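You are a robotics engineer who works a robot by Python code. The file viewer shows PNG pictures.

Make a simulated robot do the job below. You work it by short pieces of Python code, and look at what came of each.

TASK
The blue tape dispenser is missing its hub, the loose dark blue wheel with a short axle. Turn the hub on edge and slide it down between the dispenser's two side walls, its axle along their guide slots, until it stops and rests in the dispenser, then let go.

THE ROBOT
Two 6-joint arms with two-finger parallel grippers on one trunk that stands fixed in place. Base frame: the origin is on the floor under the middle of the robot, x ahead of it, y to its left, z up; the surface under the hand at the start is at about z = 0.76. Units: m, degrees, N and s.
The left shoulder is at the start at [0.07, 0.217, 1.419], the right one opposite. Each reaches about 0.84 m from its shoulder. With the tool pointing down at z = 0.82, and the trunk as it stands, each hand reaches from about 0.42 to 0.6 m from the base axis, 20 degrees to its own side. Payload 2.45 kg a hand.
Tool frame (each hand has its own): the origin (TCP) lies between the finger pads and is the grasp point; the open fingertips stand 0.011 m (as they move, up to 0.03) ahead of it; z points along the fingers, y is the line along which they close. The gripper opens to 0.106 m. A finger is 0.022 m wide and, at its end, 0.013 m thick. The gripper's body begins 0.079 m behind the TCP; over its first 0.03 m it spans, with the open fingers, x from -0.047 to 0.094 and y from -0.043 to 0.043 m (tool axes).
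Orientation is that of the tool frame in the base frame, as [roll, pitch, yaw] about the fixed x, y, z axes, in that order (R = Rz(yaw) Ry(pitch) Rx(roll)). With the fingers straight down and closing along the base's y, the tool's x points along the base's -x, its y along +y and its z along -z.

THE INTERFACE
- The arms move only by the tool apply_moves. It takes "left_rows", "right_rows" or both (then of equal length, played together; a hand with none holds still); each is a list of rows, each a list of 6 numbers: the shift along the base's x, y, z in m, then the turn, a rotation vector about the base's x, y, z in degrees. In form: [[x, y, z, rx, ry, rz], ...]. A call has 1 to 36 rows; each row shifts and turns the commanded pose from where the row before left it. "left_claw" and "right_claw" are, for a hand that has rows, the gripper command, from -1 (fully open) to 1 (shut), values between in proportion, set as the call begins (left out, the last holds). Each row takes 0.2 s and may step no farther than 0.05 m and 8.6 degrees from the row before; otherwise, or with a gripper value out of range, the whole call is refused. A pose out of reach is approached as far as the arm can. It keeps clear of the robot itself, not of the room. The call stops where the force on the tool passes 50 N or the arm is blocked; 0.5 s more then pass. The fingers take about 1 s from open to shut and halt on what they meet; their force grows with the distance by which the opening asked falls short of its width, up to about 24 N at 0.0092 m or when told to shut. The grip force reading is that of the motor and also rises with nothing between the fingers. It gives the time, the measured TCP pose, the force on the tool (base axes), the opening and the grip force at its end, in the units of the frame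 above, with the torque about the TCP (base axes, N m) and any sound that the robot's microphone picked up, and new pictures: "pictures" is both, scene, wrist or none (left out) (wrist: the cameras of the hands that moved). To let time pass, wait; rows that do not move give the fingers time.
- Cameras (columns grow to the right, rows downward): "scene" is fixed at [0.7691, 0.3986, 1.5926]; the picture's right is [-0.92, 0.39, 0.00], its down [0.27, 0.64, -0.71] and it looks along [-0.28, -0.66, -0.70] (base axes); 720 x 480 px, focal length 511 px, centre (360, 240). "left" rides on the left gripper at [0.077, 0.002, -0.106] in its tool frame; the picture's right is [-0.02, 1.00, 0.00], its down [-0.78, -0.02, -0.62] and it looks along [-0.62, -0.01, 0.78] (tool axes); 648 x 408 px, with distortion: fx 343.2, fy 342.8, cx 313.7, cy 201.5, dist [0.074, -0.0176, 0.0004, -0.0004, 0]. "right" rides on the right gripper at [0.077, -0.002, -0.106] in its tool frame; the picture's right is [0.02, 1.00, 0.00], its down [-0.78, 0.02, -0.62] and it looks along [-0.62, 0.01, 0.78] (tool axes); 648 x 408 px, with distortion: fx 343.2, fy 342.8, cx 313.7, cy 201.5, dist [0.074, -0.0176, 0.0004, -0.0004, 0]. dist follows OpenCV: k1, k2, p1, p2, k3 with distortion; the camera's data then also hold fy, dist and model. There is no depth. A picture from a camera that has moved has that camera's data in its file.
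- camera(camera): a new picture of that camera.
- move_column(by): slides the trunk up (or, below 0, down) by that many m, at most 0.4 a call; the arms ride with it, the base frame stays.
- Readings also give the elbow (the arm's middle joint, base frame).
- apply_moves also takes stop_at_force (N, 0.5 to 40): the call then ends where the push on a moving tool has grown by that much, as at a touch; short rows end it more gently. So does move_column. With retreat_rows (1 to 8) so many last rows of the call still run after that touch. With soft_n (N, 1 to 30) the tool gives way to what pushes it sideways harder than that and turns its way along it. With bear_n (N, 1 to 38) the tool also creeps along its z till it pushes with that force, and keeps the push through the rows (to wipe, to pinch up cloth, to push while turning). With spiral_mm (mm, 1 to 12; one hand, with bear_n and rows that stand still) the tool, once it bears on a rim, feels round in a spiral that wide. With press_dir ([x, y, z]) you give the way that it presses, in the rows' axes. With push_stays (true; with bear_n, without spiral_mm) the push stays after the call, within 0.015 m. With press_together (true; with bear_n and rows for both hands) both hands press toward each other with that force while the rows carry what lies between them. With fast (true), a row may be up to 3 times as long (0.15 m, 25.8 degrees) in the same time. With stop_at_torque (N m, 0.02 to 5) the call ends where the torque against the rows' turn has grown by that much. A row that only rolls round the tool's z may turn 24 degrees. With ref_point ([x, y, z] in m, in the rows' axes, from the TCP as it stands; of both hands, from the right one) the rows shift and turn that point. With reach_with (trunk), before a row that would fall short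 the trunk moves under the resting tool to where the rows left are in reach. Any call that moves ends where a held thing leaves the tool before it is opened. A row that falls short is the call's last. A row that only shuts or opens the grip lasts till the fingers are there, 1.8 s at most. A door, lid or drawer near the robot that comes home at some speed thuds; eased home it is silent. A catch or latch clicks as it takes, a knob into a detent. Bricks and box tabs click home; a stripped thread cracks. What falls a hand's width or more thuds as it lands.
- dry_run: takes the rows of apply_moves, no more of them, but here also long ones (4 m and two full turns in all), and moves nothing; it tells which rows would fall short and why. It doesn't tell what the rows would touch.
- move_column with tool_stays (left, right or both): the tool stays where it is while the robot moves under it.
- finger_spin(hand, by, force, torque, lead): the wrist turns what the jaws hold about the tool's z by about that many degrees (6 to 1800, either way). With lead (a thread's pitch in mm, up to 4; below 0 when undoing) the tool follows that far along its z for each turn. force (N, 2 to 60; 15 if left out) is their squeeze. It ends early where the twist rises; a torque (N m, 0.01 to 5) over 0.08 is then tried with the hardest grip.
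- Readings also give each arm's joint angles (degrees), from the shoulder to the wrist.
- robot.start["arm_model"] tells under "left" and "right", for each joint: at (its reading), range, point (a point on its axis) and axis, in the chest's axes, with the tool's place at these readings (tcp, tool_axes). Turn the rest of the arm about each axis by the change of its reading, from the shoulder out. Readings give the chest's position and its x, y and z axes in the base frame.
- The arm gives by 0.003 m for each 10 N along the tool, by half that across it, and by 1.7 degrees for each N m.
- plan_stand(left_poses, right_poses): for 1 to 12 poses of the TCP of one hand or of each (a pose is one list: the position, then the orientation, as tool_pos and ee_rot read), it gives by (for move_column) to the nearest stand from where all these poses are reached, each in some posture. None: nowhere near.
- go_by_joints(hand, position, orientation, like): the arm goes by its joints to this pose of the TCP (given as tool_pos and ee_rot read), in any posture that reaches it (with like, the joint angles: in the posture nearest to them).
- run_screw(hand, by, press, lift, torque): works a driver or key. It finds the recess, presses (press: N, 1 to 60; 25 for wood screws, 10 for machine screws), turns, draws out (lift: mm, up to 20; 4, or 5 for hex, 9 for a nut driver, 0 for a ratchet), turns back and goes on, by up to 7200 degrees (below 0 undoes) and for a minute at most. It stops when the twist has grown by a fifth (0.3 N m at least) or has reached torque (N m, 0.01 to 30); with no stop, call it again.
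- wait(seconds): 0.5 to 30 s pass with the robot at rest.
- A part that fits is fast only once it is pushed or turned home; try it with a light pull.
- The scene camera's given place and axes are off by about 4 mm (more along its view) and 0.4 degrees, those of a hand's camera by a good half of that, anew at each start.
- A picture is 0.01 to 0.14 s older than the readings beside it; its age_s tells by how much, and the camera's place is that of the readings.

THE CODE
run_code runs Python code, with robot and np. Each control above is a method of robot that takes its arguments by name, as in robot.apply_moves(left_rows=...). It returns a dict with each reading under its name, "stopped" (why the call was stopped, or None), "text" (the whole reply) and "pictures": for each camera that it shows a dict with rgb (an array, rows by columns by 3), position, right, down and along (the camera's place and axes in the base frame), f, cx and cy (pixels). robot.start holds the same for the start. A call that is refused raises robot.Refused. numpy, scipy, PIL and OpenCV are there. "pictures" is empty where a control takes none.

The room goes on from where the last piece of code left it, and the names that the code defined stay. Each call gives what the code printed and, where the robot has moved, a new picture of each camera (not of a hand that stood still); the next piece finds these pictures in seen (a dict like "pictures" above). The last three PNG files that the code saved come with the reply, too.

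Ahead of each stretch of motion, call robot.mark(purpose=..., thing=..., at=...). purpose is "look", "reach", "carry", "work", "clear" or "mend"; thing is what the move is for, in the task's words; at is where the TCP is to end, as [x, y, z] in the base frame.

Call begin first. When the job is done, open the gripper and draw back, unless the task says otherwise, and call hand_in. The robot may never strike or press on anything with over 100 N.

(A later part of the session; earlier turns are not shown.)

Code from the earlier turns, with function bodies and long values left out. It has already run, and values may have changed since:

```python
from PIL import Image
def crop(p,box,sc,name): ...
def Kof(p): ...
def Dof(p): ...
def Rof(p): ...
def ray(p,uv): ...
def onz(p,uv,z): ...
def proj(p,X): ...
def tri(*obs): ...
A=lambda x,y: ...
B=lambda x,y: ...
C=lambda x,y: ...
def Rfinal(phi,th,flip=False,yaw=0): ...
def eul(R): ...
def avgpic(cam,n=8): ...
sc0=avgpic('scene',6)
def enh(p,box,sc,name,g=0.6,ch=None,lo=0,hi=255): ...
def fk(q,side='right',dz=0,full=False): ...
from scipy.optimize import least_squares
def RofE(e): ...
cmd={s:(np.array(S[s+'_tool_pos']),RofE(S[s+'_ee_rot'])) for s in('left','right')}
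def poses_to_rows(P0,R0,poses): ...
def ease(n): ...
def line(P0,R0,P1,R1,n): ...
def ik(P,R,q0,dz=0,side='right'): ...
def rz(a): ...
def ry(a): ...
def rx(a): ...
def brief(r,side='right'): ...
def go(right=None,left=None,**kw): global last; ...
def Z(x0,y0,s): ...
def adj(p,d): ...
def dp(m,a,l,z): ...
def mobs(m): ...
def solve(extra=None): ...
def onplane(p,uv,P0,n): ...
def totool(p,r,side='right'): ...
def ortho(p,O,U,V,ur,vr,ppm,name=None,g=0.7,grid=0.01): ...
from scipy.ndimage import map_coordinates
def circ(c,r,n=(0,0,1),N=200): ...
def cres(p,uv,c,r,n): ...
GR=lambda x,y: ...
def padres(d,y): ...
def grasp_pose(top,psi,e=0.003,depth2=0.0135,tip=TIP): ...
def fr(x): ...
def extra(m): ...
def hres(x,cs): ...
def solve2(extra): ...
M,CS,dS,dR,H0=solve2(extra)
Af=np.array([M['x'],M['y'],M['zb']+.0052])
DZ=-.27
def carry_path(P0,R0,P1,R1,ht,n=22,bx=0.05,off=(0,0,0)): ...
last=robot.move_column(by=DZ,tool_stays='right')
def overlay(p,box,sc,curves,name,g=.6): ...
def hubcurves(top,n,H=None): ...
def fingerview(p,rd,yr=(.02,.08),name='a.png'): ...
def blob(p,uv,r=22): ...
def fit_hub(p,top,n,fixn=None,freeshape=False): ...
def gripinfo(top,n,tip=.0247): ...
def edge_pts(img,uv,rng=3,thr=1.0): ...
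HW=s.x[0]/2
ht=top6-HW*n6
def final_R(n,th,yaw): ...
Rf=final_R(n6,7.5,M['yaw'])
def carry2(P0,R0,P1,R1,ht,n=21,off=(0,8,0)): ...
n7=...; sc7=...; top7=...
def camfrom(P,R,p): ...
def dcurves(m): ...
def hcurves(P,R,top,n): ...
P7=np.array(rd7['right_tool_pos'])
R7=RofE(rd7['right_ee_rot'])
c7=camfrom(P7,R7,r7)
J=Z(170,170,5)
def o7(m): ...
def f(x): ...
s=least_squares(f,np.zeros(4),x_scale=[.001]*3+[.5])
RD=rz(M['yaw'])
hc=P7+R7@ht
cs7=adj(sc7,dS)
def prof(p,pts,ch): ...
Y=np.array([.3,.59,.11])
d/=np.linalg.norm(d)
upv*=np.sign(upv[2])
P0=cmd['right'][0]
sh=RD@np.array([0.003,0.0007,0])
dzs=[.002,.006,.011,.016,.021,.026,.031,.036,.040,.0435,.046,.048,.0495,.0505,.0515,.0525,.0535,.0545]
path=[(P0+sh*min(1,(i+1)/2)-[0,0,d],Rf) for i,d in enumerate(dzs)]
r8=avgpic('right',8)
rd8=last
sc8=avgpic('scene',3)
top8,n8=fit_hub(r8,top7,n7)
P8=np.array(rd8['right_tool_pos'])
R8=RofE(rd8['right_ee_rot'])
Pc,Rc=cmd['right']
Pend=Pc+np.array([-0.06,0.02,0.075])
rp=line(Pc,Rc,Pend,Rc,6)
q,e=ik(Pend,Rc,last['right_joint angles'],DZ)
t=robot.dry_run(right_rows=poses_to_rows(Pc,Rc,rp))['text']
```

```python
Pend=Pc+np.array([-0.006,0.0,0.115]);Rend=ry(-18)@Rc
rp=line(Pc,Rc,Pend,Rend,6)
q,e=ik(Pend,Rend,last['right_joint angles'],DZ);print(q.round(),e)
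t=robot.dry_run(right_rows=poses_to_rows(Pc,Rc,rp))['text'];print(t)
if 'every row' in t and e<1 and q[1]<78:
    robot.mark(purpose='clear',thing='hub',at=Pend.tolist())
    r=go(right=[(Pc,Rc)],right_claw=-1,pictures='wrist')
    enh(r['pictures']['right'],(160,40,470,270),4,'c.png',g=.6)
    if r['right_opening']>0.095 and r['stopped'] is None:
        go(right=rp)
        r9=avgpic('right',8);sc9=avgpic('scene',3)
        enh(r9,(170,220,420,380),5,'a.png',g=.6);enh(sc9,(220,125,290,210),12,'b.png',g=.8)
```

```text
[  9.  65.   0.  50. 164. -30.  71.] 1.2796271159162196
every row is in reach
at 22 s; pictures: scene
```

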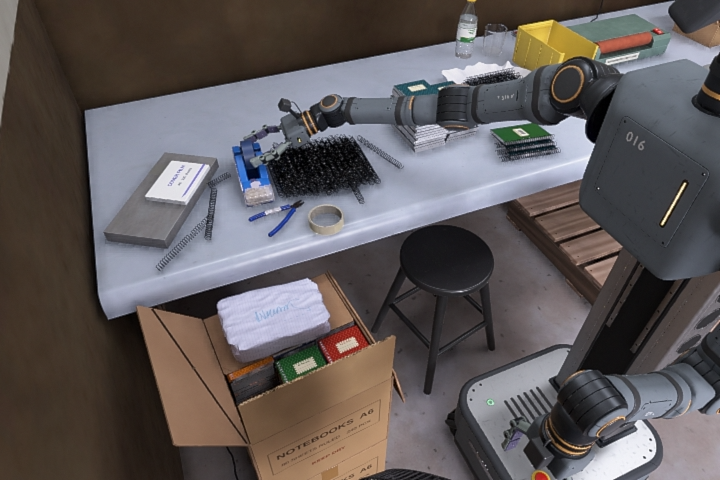

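```python
Pend=Pc+np.array([0.0,0.03,0.11]);Rend=rz(7)@ry(-11)@Rc
rp=line(Pc,Rc,Pend,Rend,6)
q,e=ik(Pend,Rend,last['right_joint angles'],DZ);print(q.round(),e)
t=robot.dry_run(right_rows=poses_to_rows(Pc,Rc,rp))['text'];print(t)
if 'every row' in t and e<1 and q[1]<78:
    robot.mark(purpose='clear',thing='hub',at=Pend.tolist())
    r=go(right=[(Pc,Rc)],right_claw=-1,pictures='wrist')
    enh(r['pictures']['right'],(160,40,470,270),4,'c.png',g=.6)
    if r['right_opening']>0.095 and r['stopped'] is None:
        go(right=rp)
        r9=avgpic('right',8);sc9=avgpic('scene',3)
        enh(r9,(220,190,470,370),5,'a.png',g=.6);enh(sc9,(220,125,290,210),12,'b.png',g=.8)
```

```text
[  8.  67.   0.  54. 150. -33.  85.] 2.9103817587568533e-13
every row is in reach
clock: 23.3
left_tool_pos: [0.3977, 0.216, 0.771]
left_ee_rot: [179.8, 8.1, 180.0]
left_force: [-0.1, 0.9, 0.5]
left_mean force: [0.07, -0.12, 0.02]
left_wrist_torque: [0.0, -0.03, 0.01]
left_opening: 0.1061
left_finger_force: 0.0
left_joint angles: [-5.3, 0.2, 0.0, 125.5, 0.1, -112.0, 0.0]
left_elbow: [0.0723, 0.2192, 0.8512]
right_tool_pos: [0.5821, -0.7141, 0.8431]
right_ee_rot: [157.5, -67.8, 17.1]
right_force: [0.3, 0.3, 0.5]
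right_mean force: [0.12, -0.11, 0.41]
right_wrist_torque: [-0.03, -0.02, -0.03]
right_opening: 0.1061
right_finger_force: 0.1
right_joint angles: [22.8, 55.1, 0.0, 36.1, 121.7, -35.2, 90.0]
right_elbow: [0.1633, -0.4627, 1.0049]
right joints allow a turn about the tool's z of: [80.0, -260.0]
trunk travel left (down, up): [-0.622, 0.318]
chest position: [0.0018, -0.0018, 1.1483]
chest axes: [[1.0, 0.0, -0.0021], [0.0, 1.0, 0.0016], [0.0021, -0.0016, 1.0]]
clock: 25.2
left_tool_pos: [0.3978, 0.2159, 0.771]
left_ee_rot: [179.8, 8.1, 180.0]
left_force: [0.4, 0.2, -0.4]
left_wrist_torque: [0.01, 0.0, 0.0]
left_opening: 0.1061
left_finger_force: 0.0
left_joint angles: [-5.3, 0.1, 0.0, 125.4, 0.1, -112.0, 0.0]
left_elbow: [0.0723, 0.2192, 0.8512]
right_tool_pos: [0.5811, -0.6848, 0.9556]
right_ee_rot: [141.7, -78.2, 39.0]
right_force: [0.3, 0.2, -0.1]
right_wrist_torque: [0.0, -0.03, 0.01]
right_opening: 0.1061
right_finger_force: 0.2
right_joint angles: [5.2, 68.6, 0.0, 55.9, 153.9, -31.7, 83.2]
right_elbow: [0.1087, -0.4951, 1.0444]
right joints allow a turn about the tool's z of: [90.0, -250.0]
trunk travel left (down, up): [-0.622, 0.318]
chest position: [0.0017, -0.0019, 1.1483]
chest axes: [[1.0, 0.0, -0.002], [0.0, 1.0, 0.0017], [0.002, -0.0017, 1.0]]
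noise 5.154309049884472
noise 0.5380060055783017
at 25 s; pictures: scene, right, c.png, a.png, b.png
```

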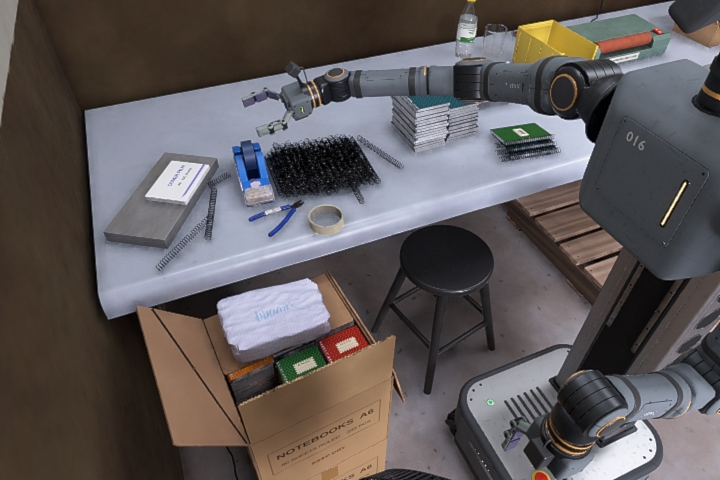

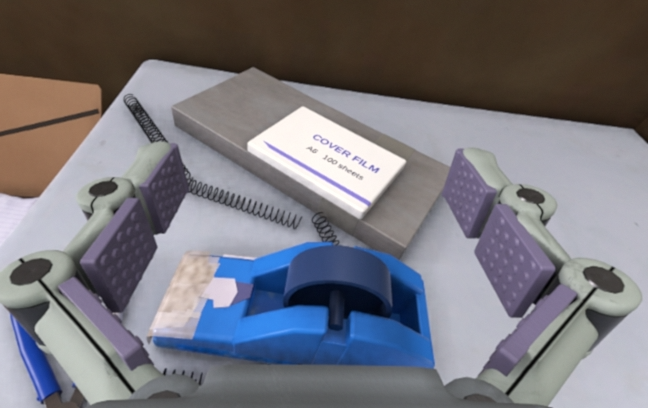

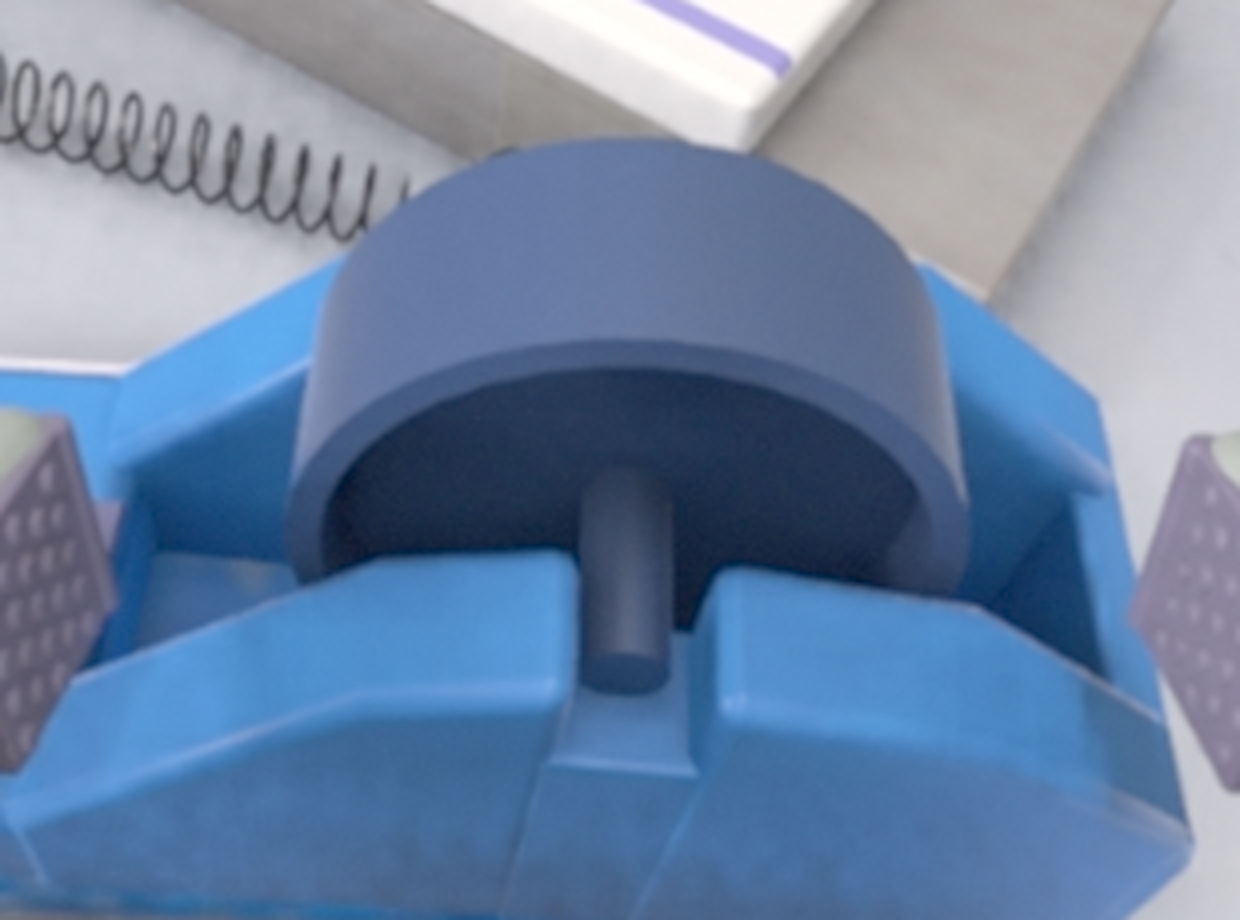

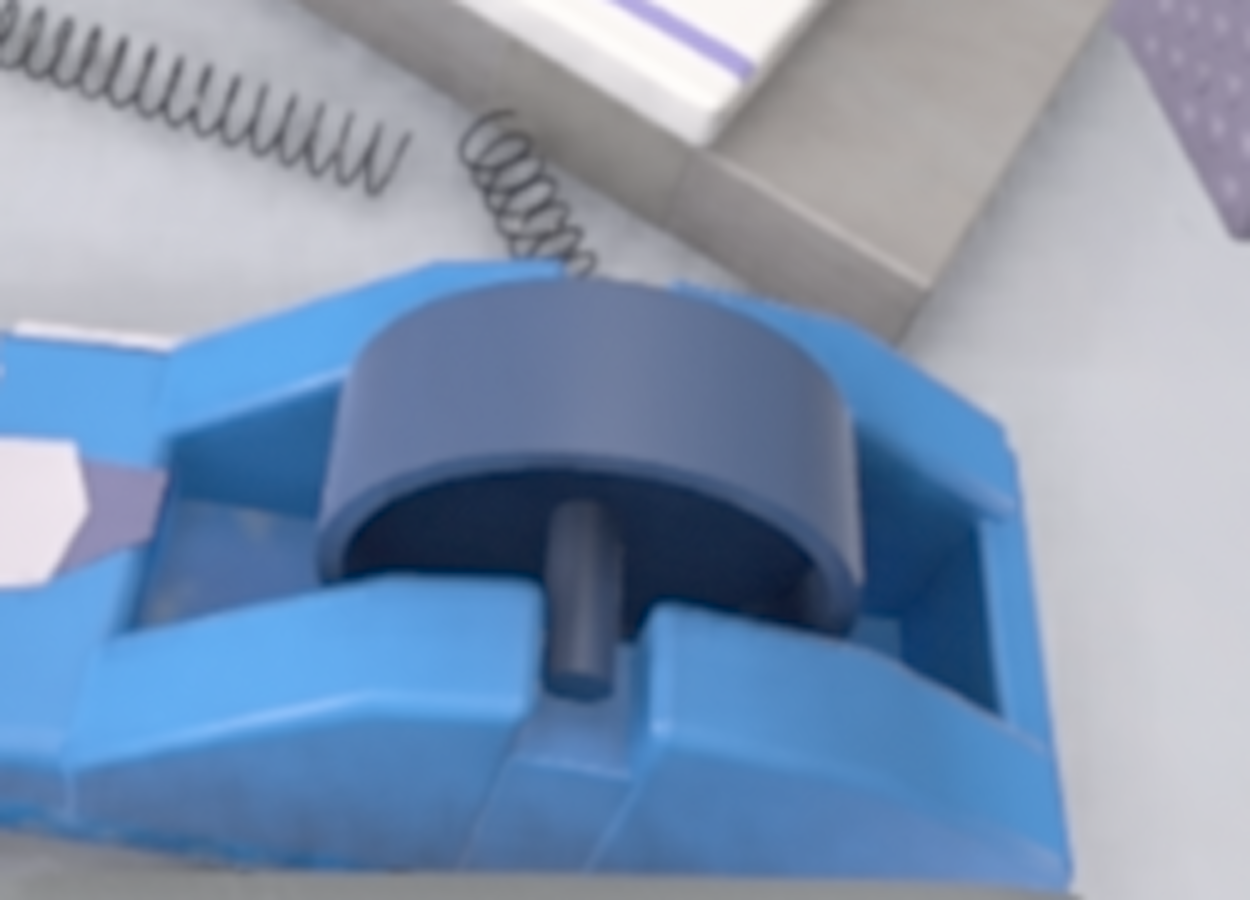

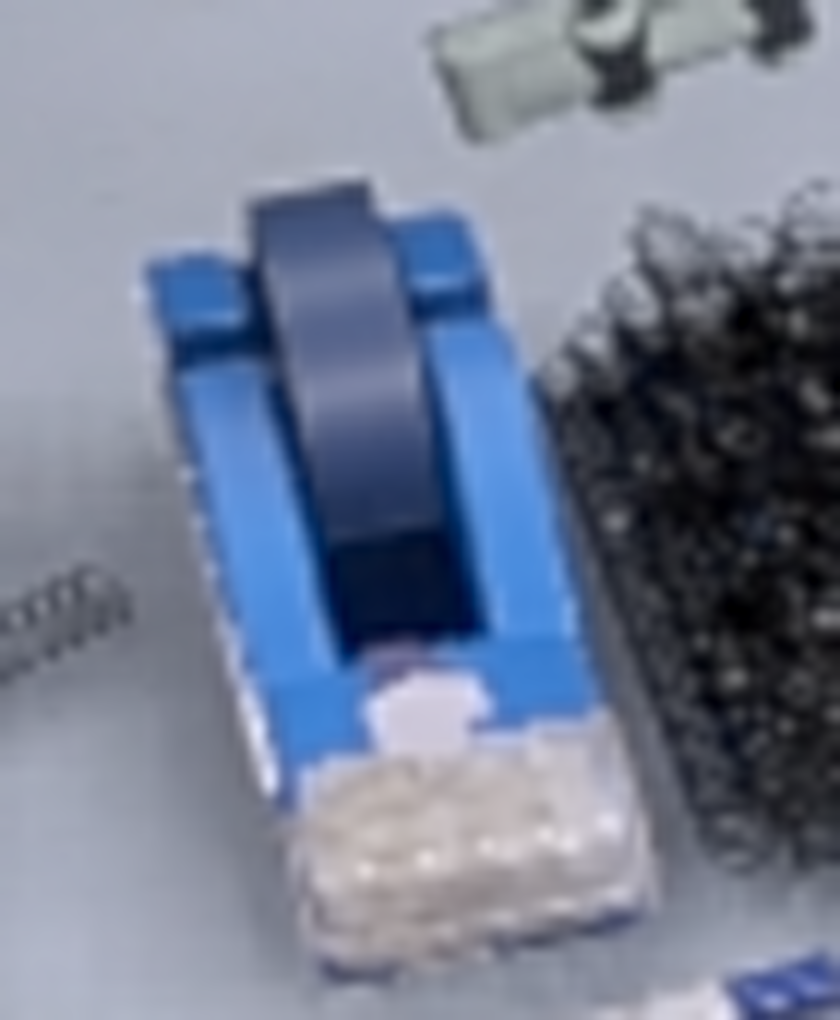

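```python
c9=camfrom(np.array(last['right_tool_pos']),RofE(last['right_ee_rot']),r9)
N=-RD[:,0];T=Af+0.0125*N+0.001*RD[:,0]
cur=[(circ(T,.037,N),(255,0,0)),(circ(T-.025*N,.037,N),(255,0,0)),(circ(T+.013*N,.005,N),(255,0,0))]
overlay(c9,(220,190,470,370),5,dcurves(M)[:2]+cur,'a.png')
d=np.abs(sc9['rgb']-sc0['rgb']).max(-1);Image.fromarray(np.clip(d*3,0,255).astype(np.uint8)).resize((1080,720)).save('b.png')
```

```text
at 25 s; pictures: a.png, b.png
```

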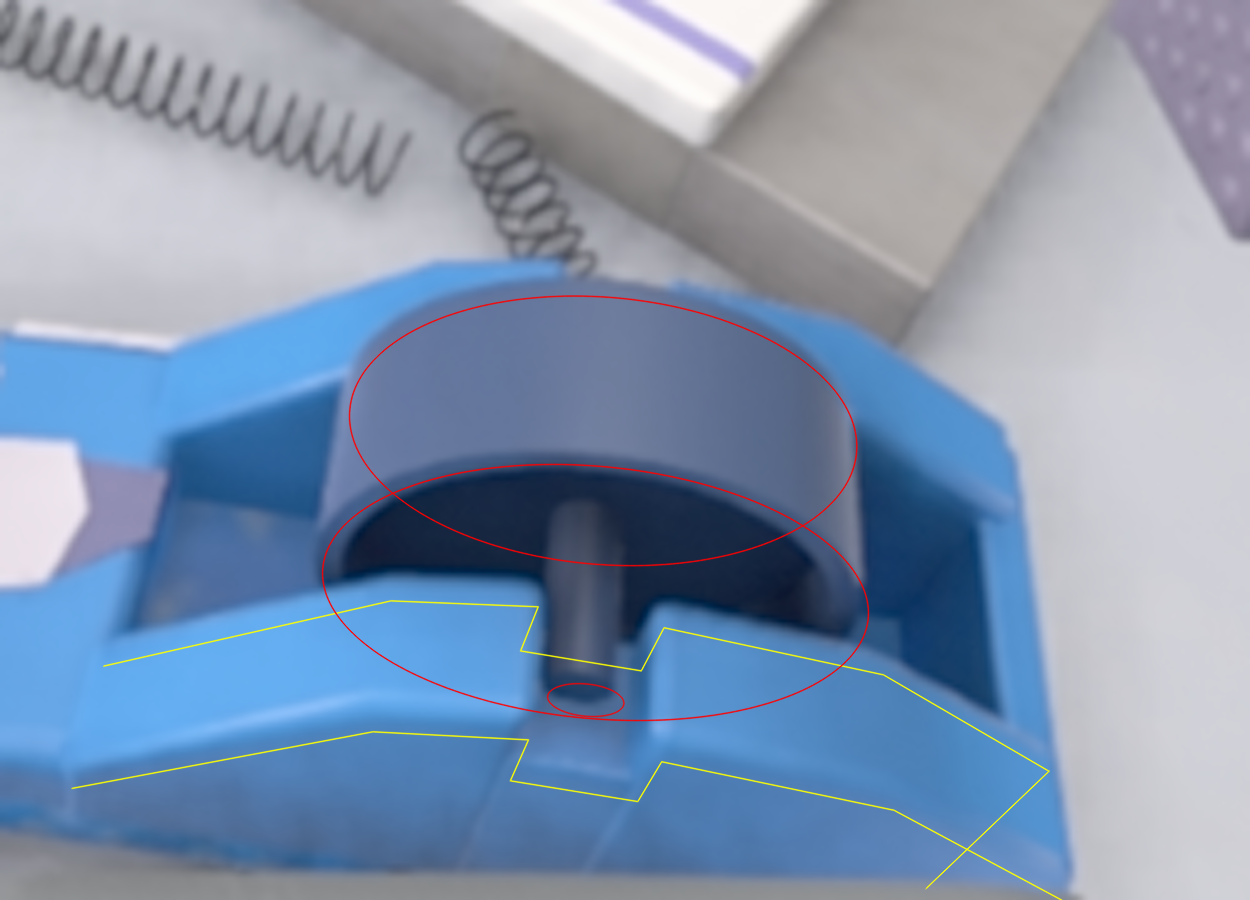

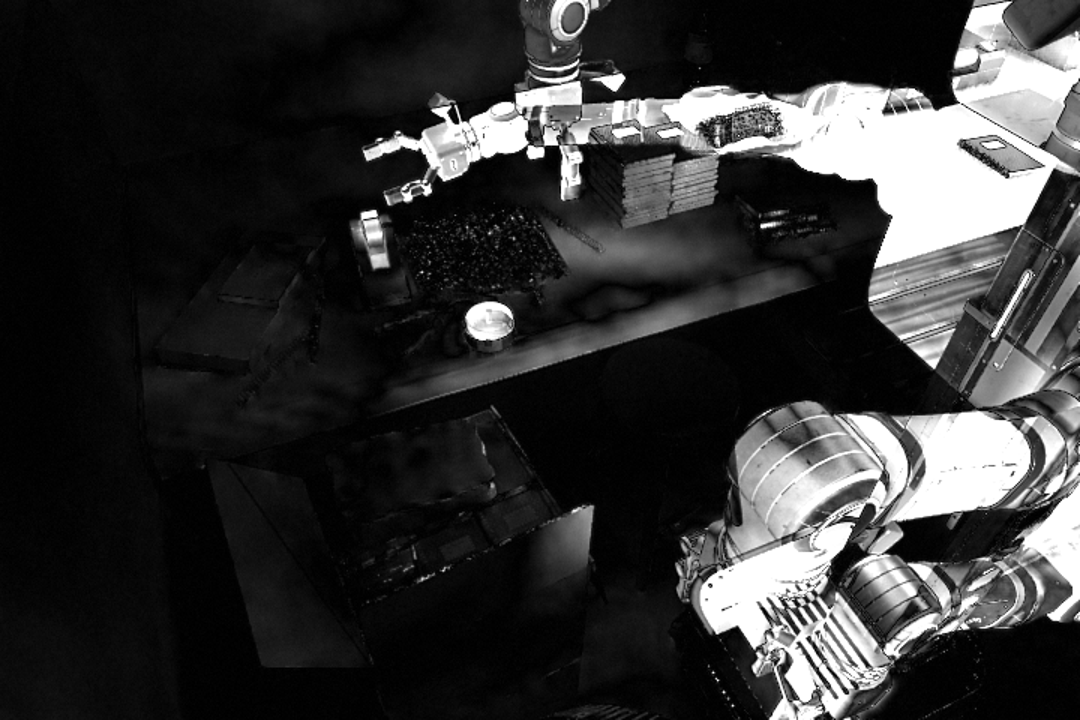

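Request:
hand_in()

```text
Handed in.
```

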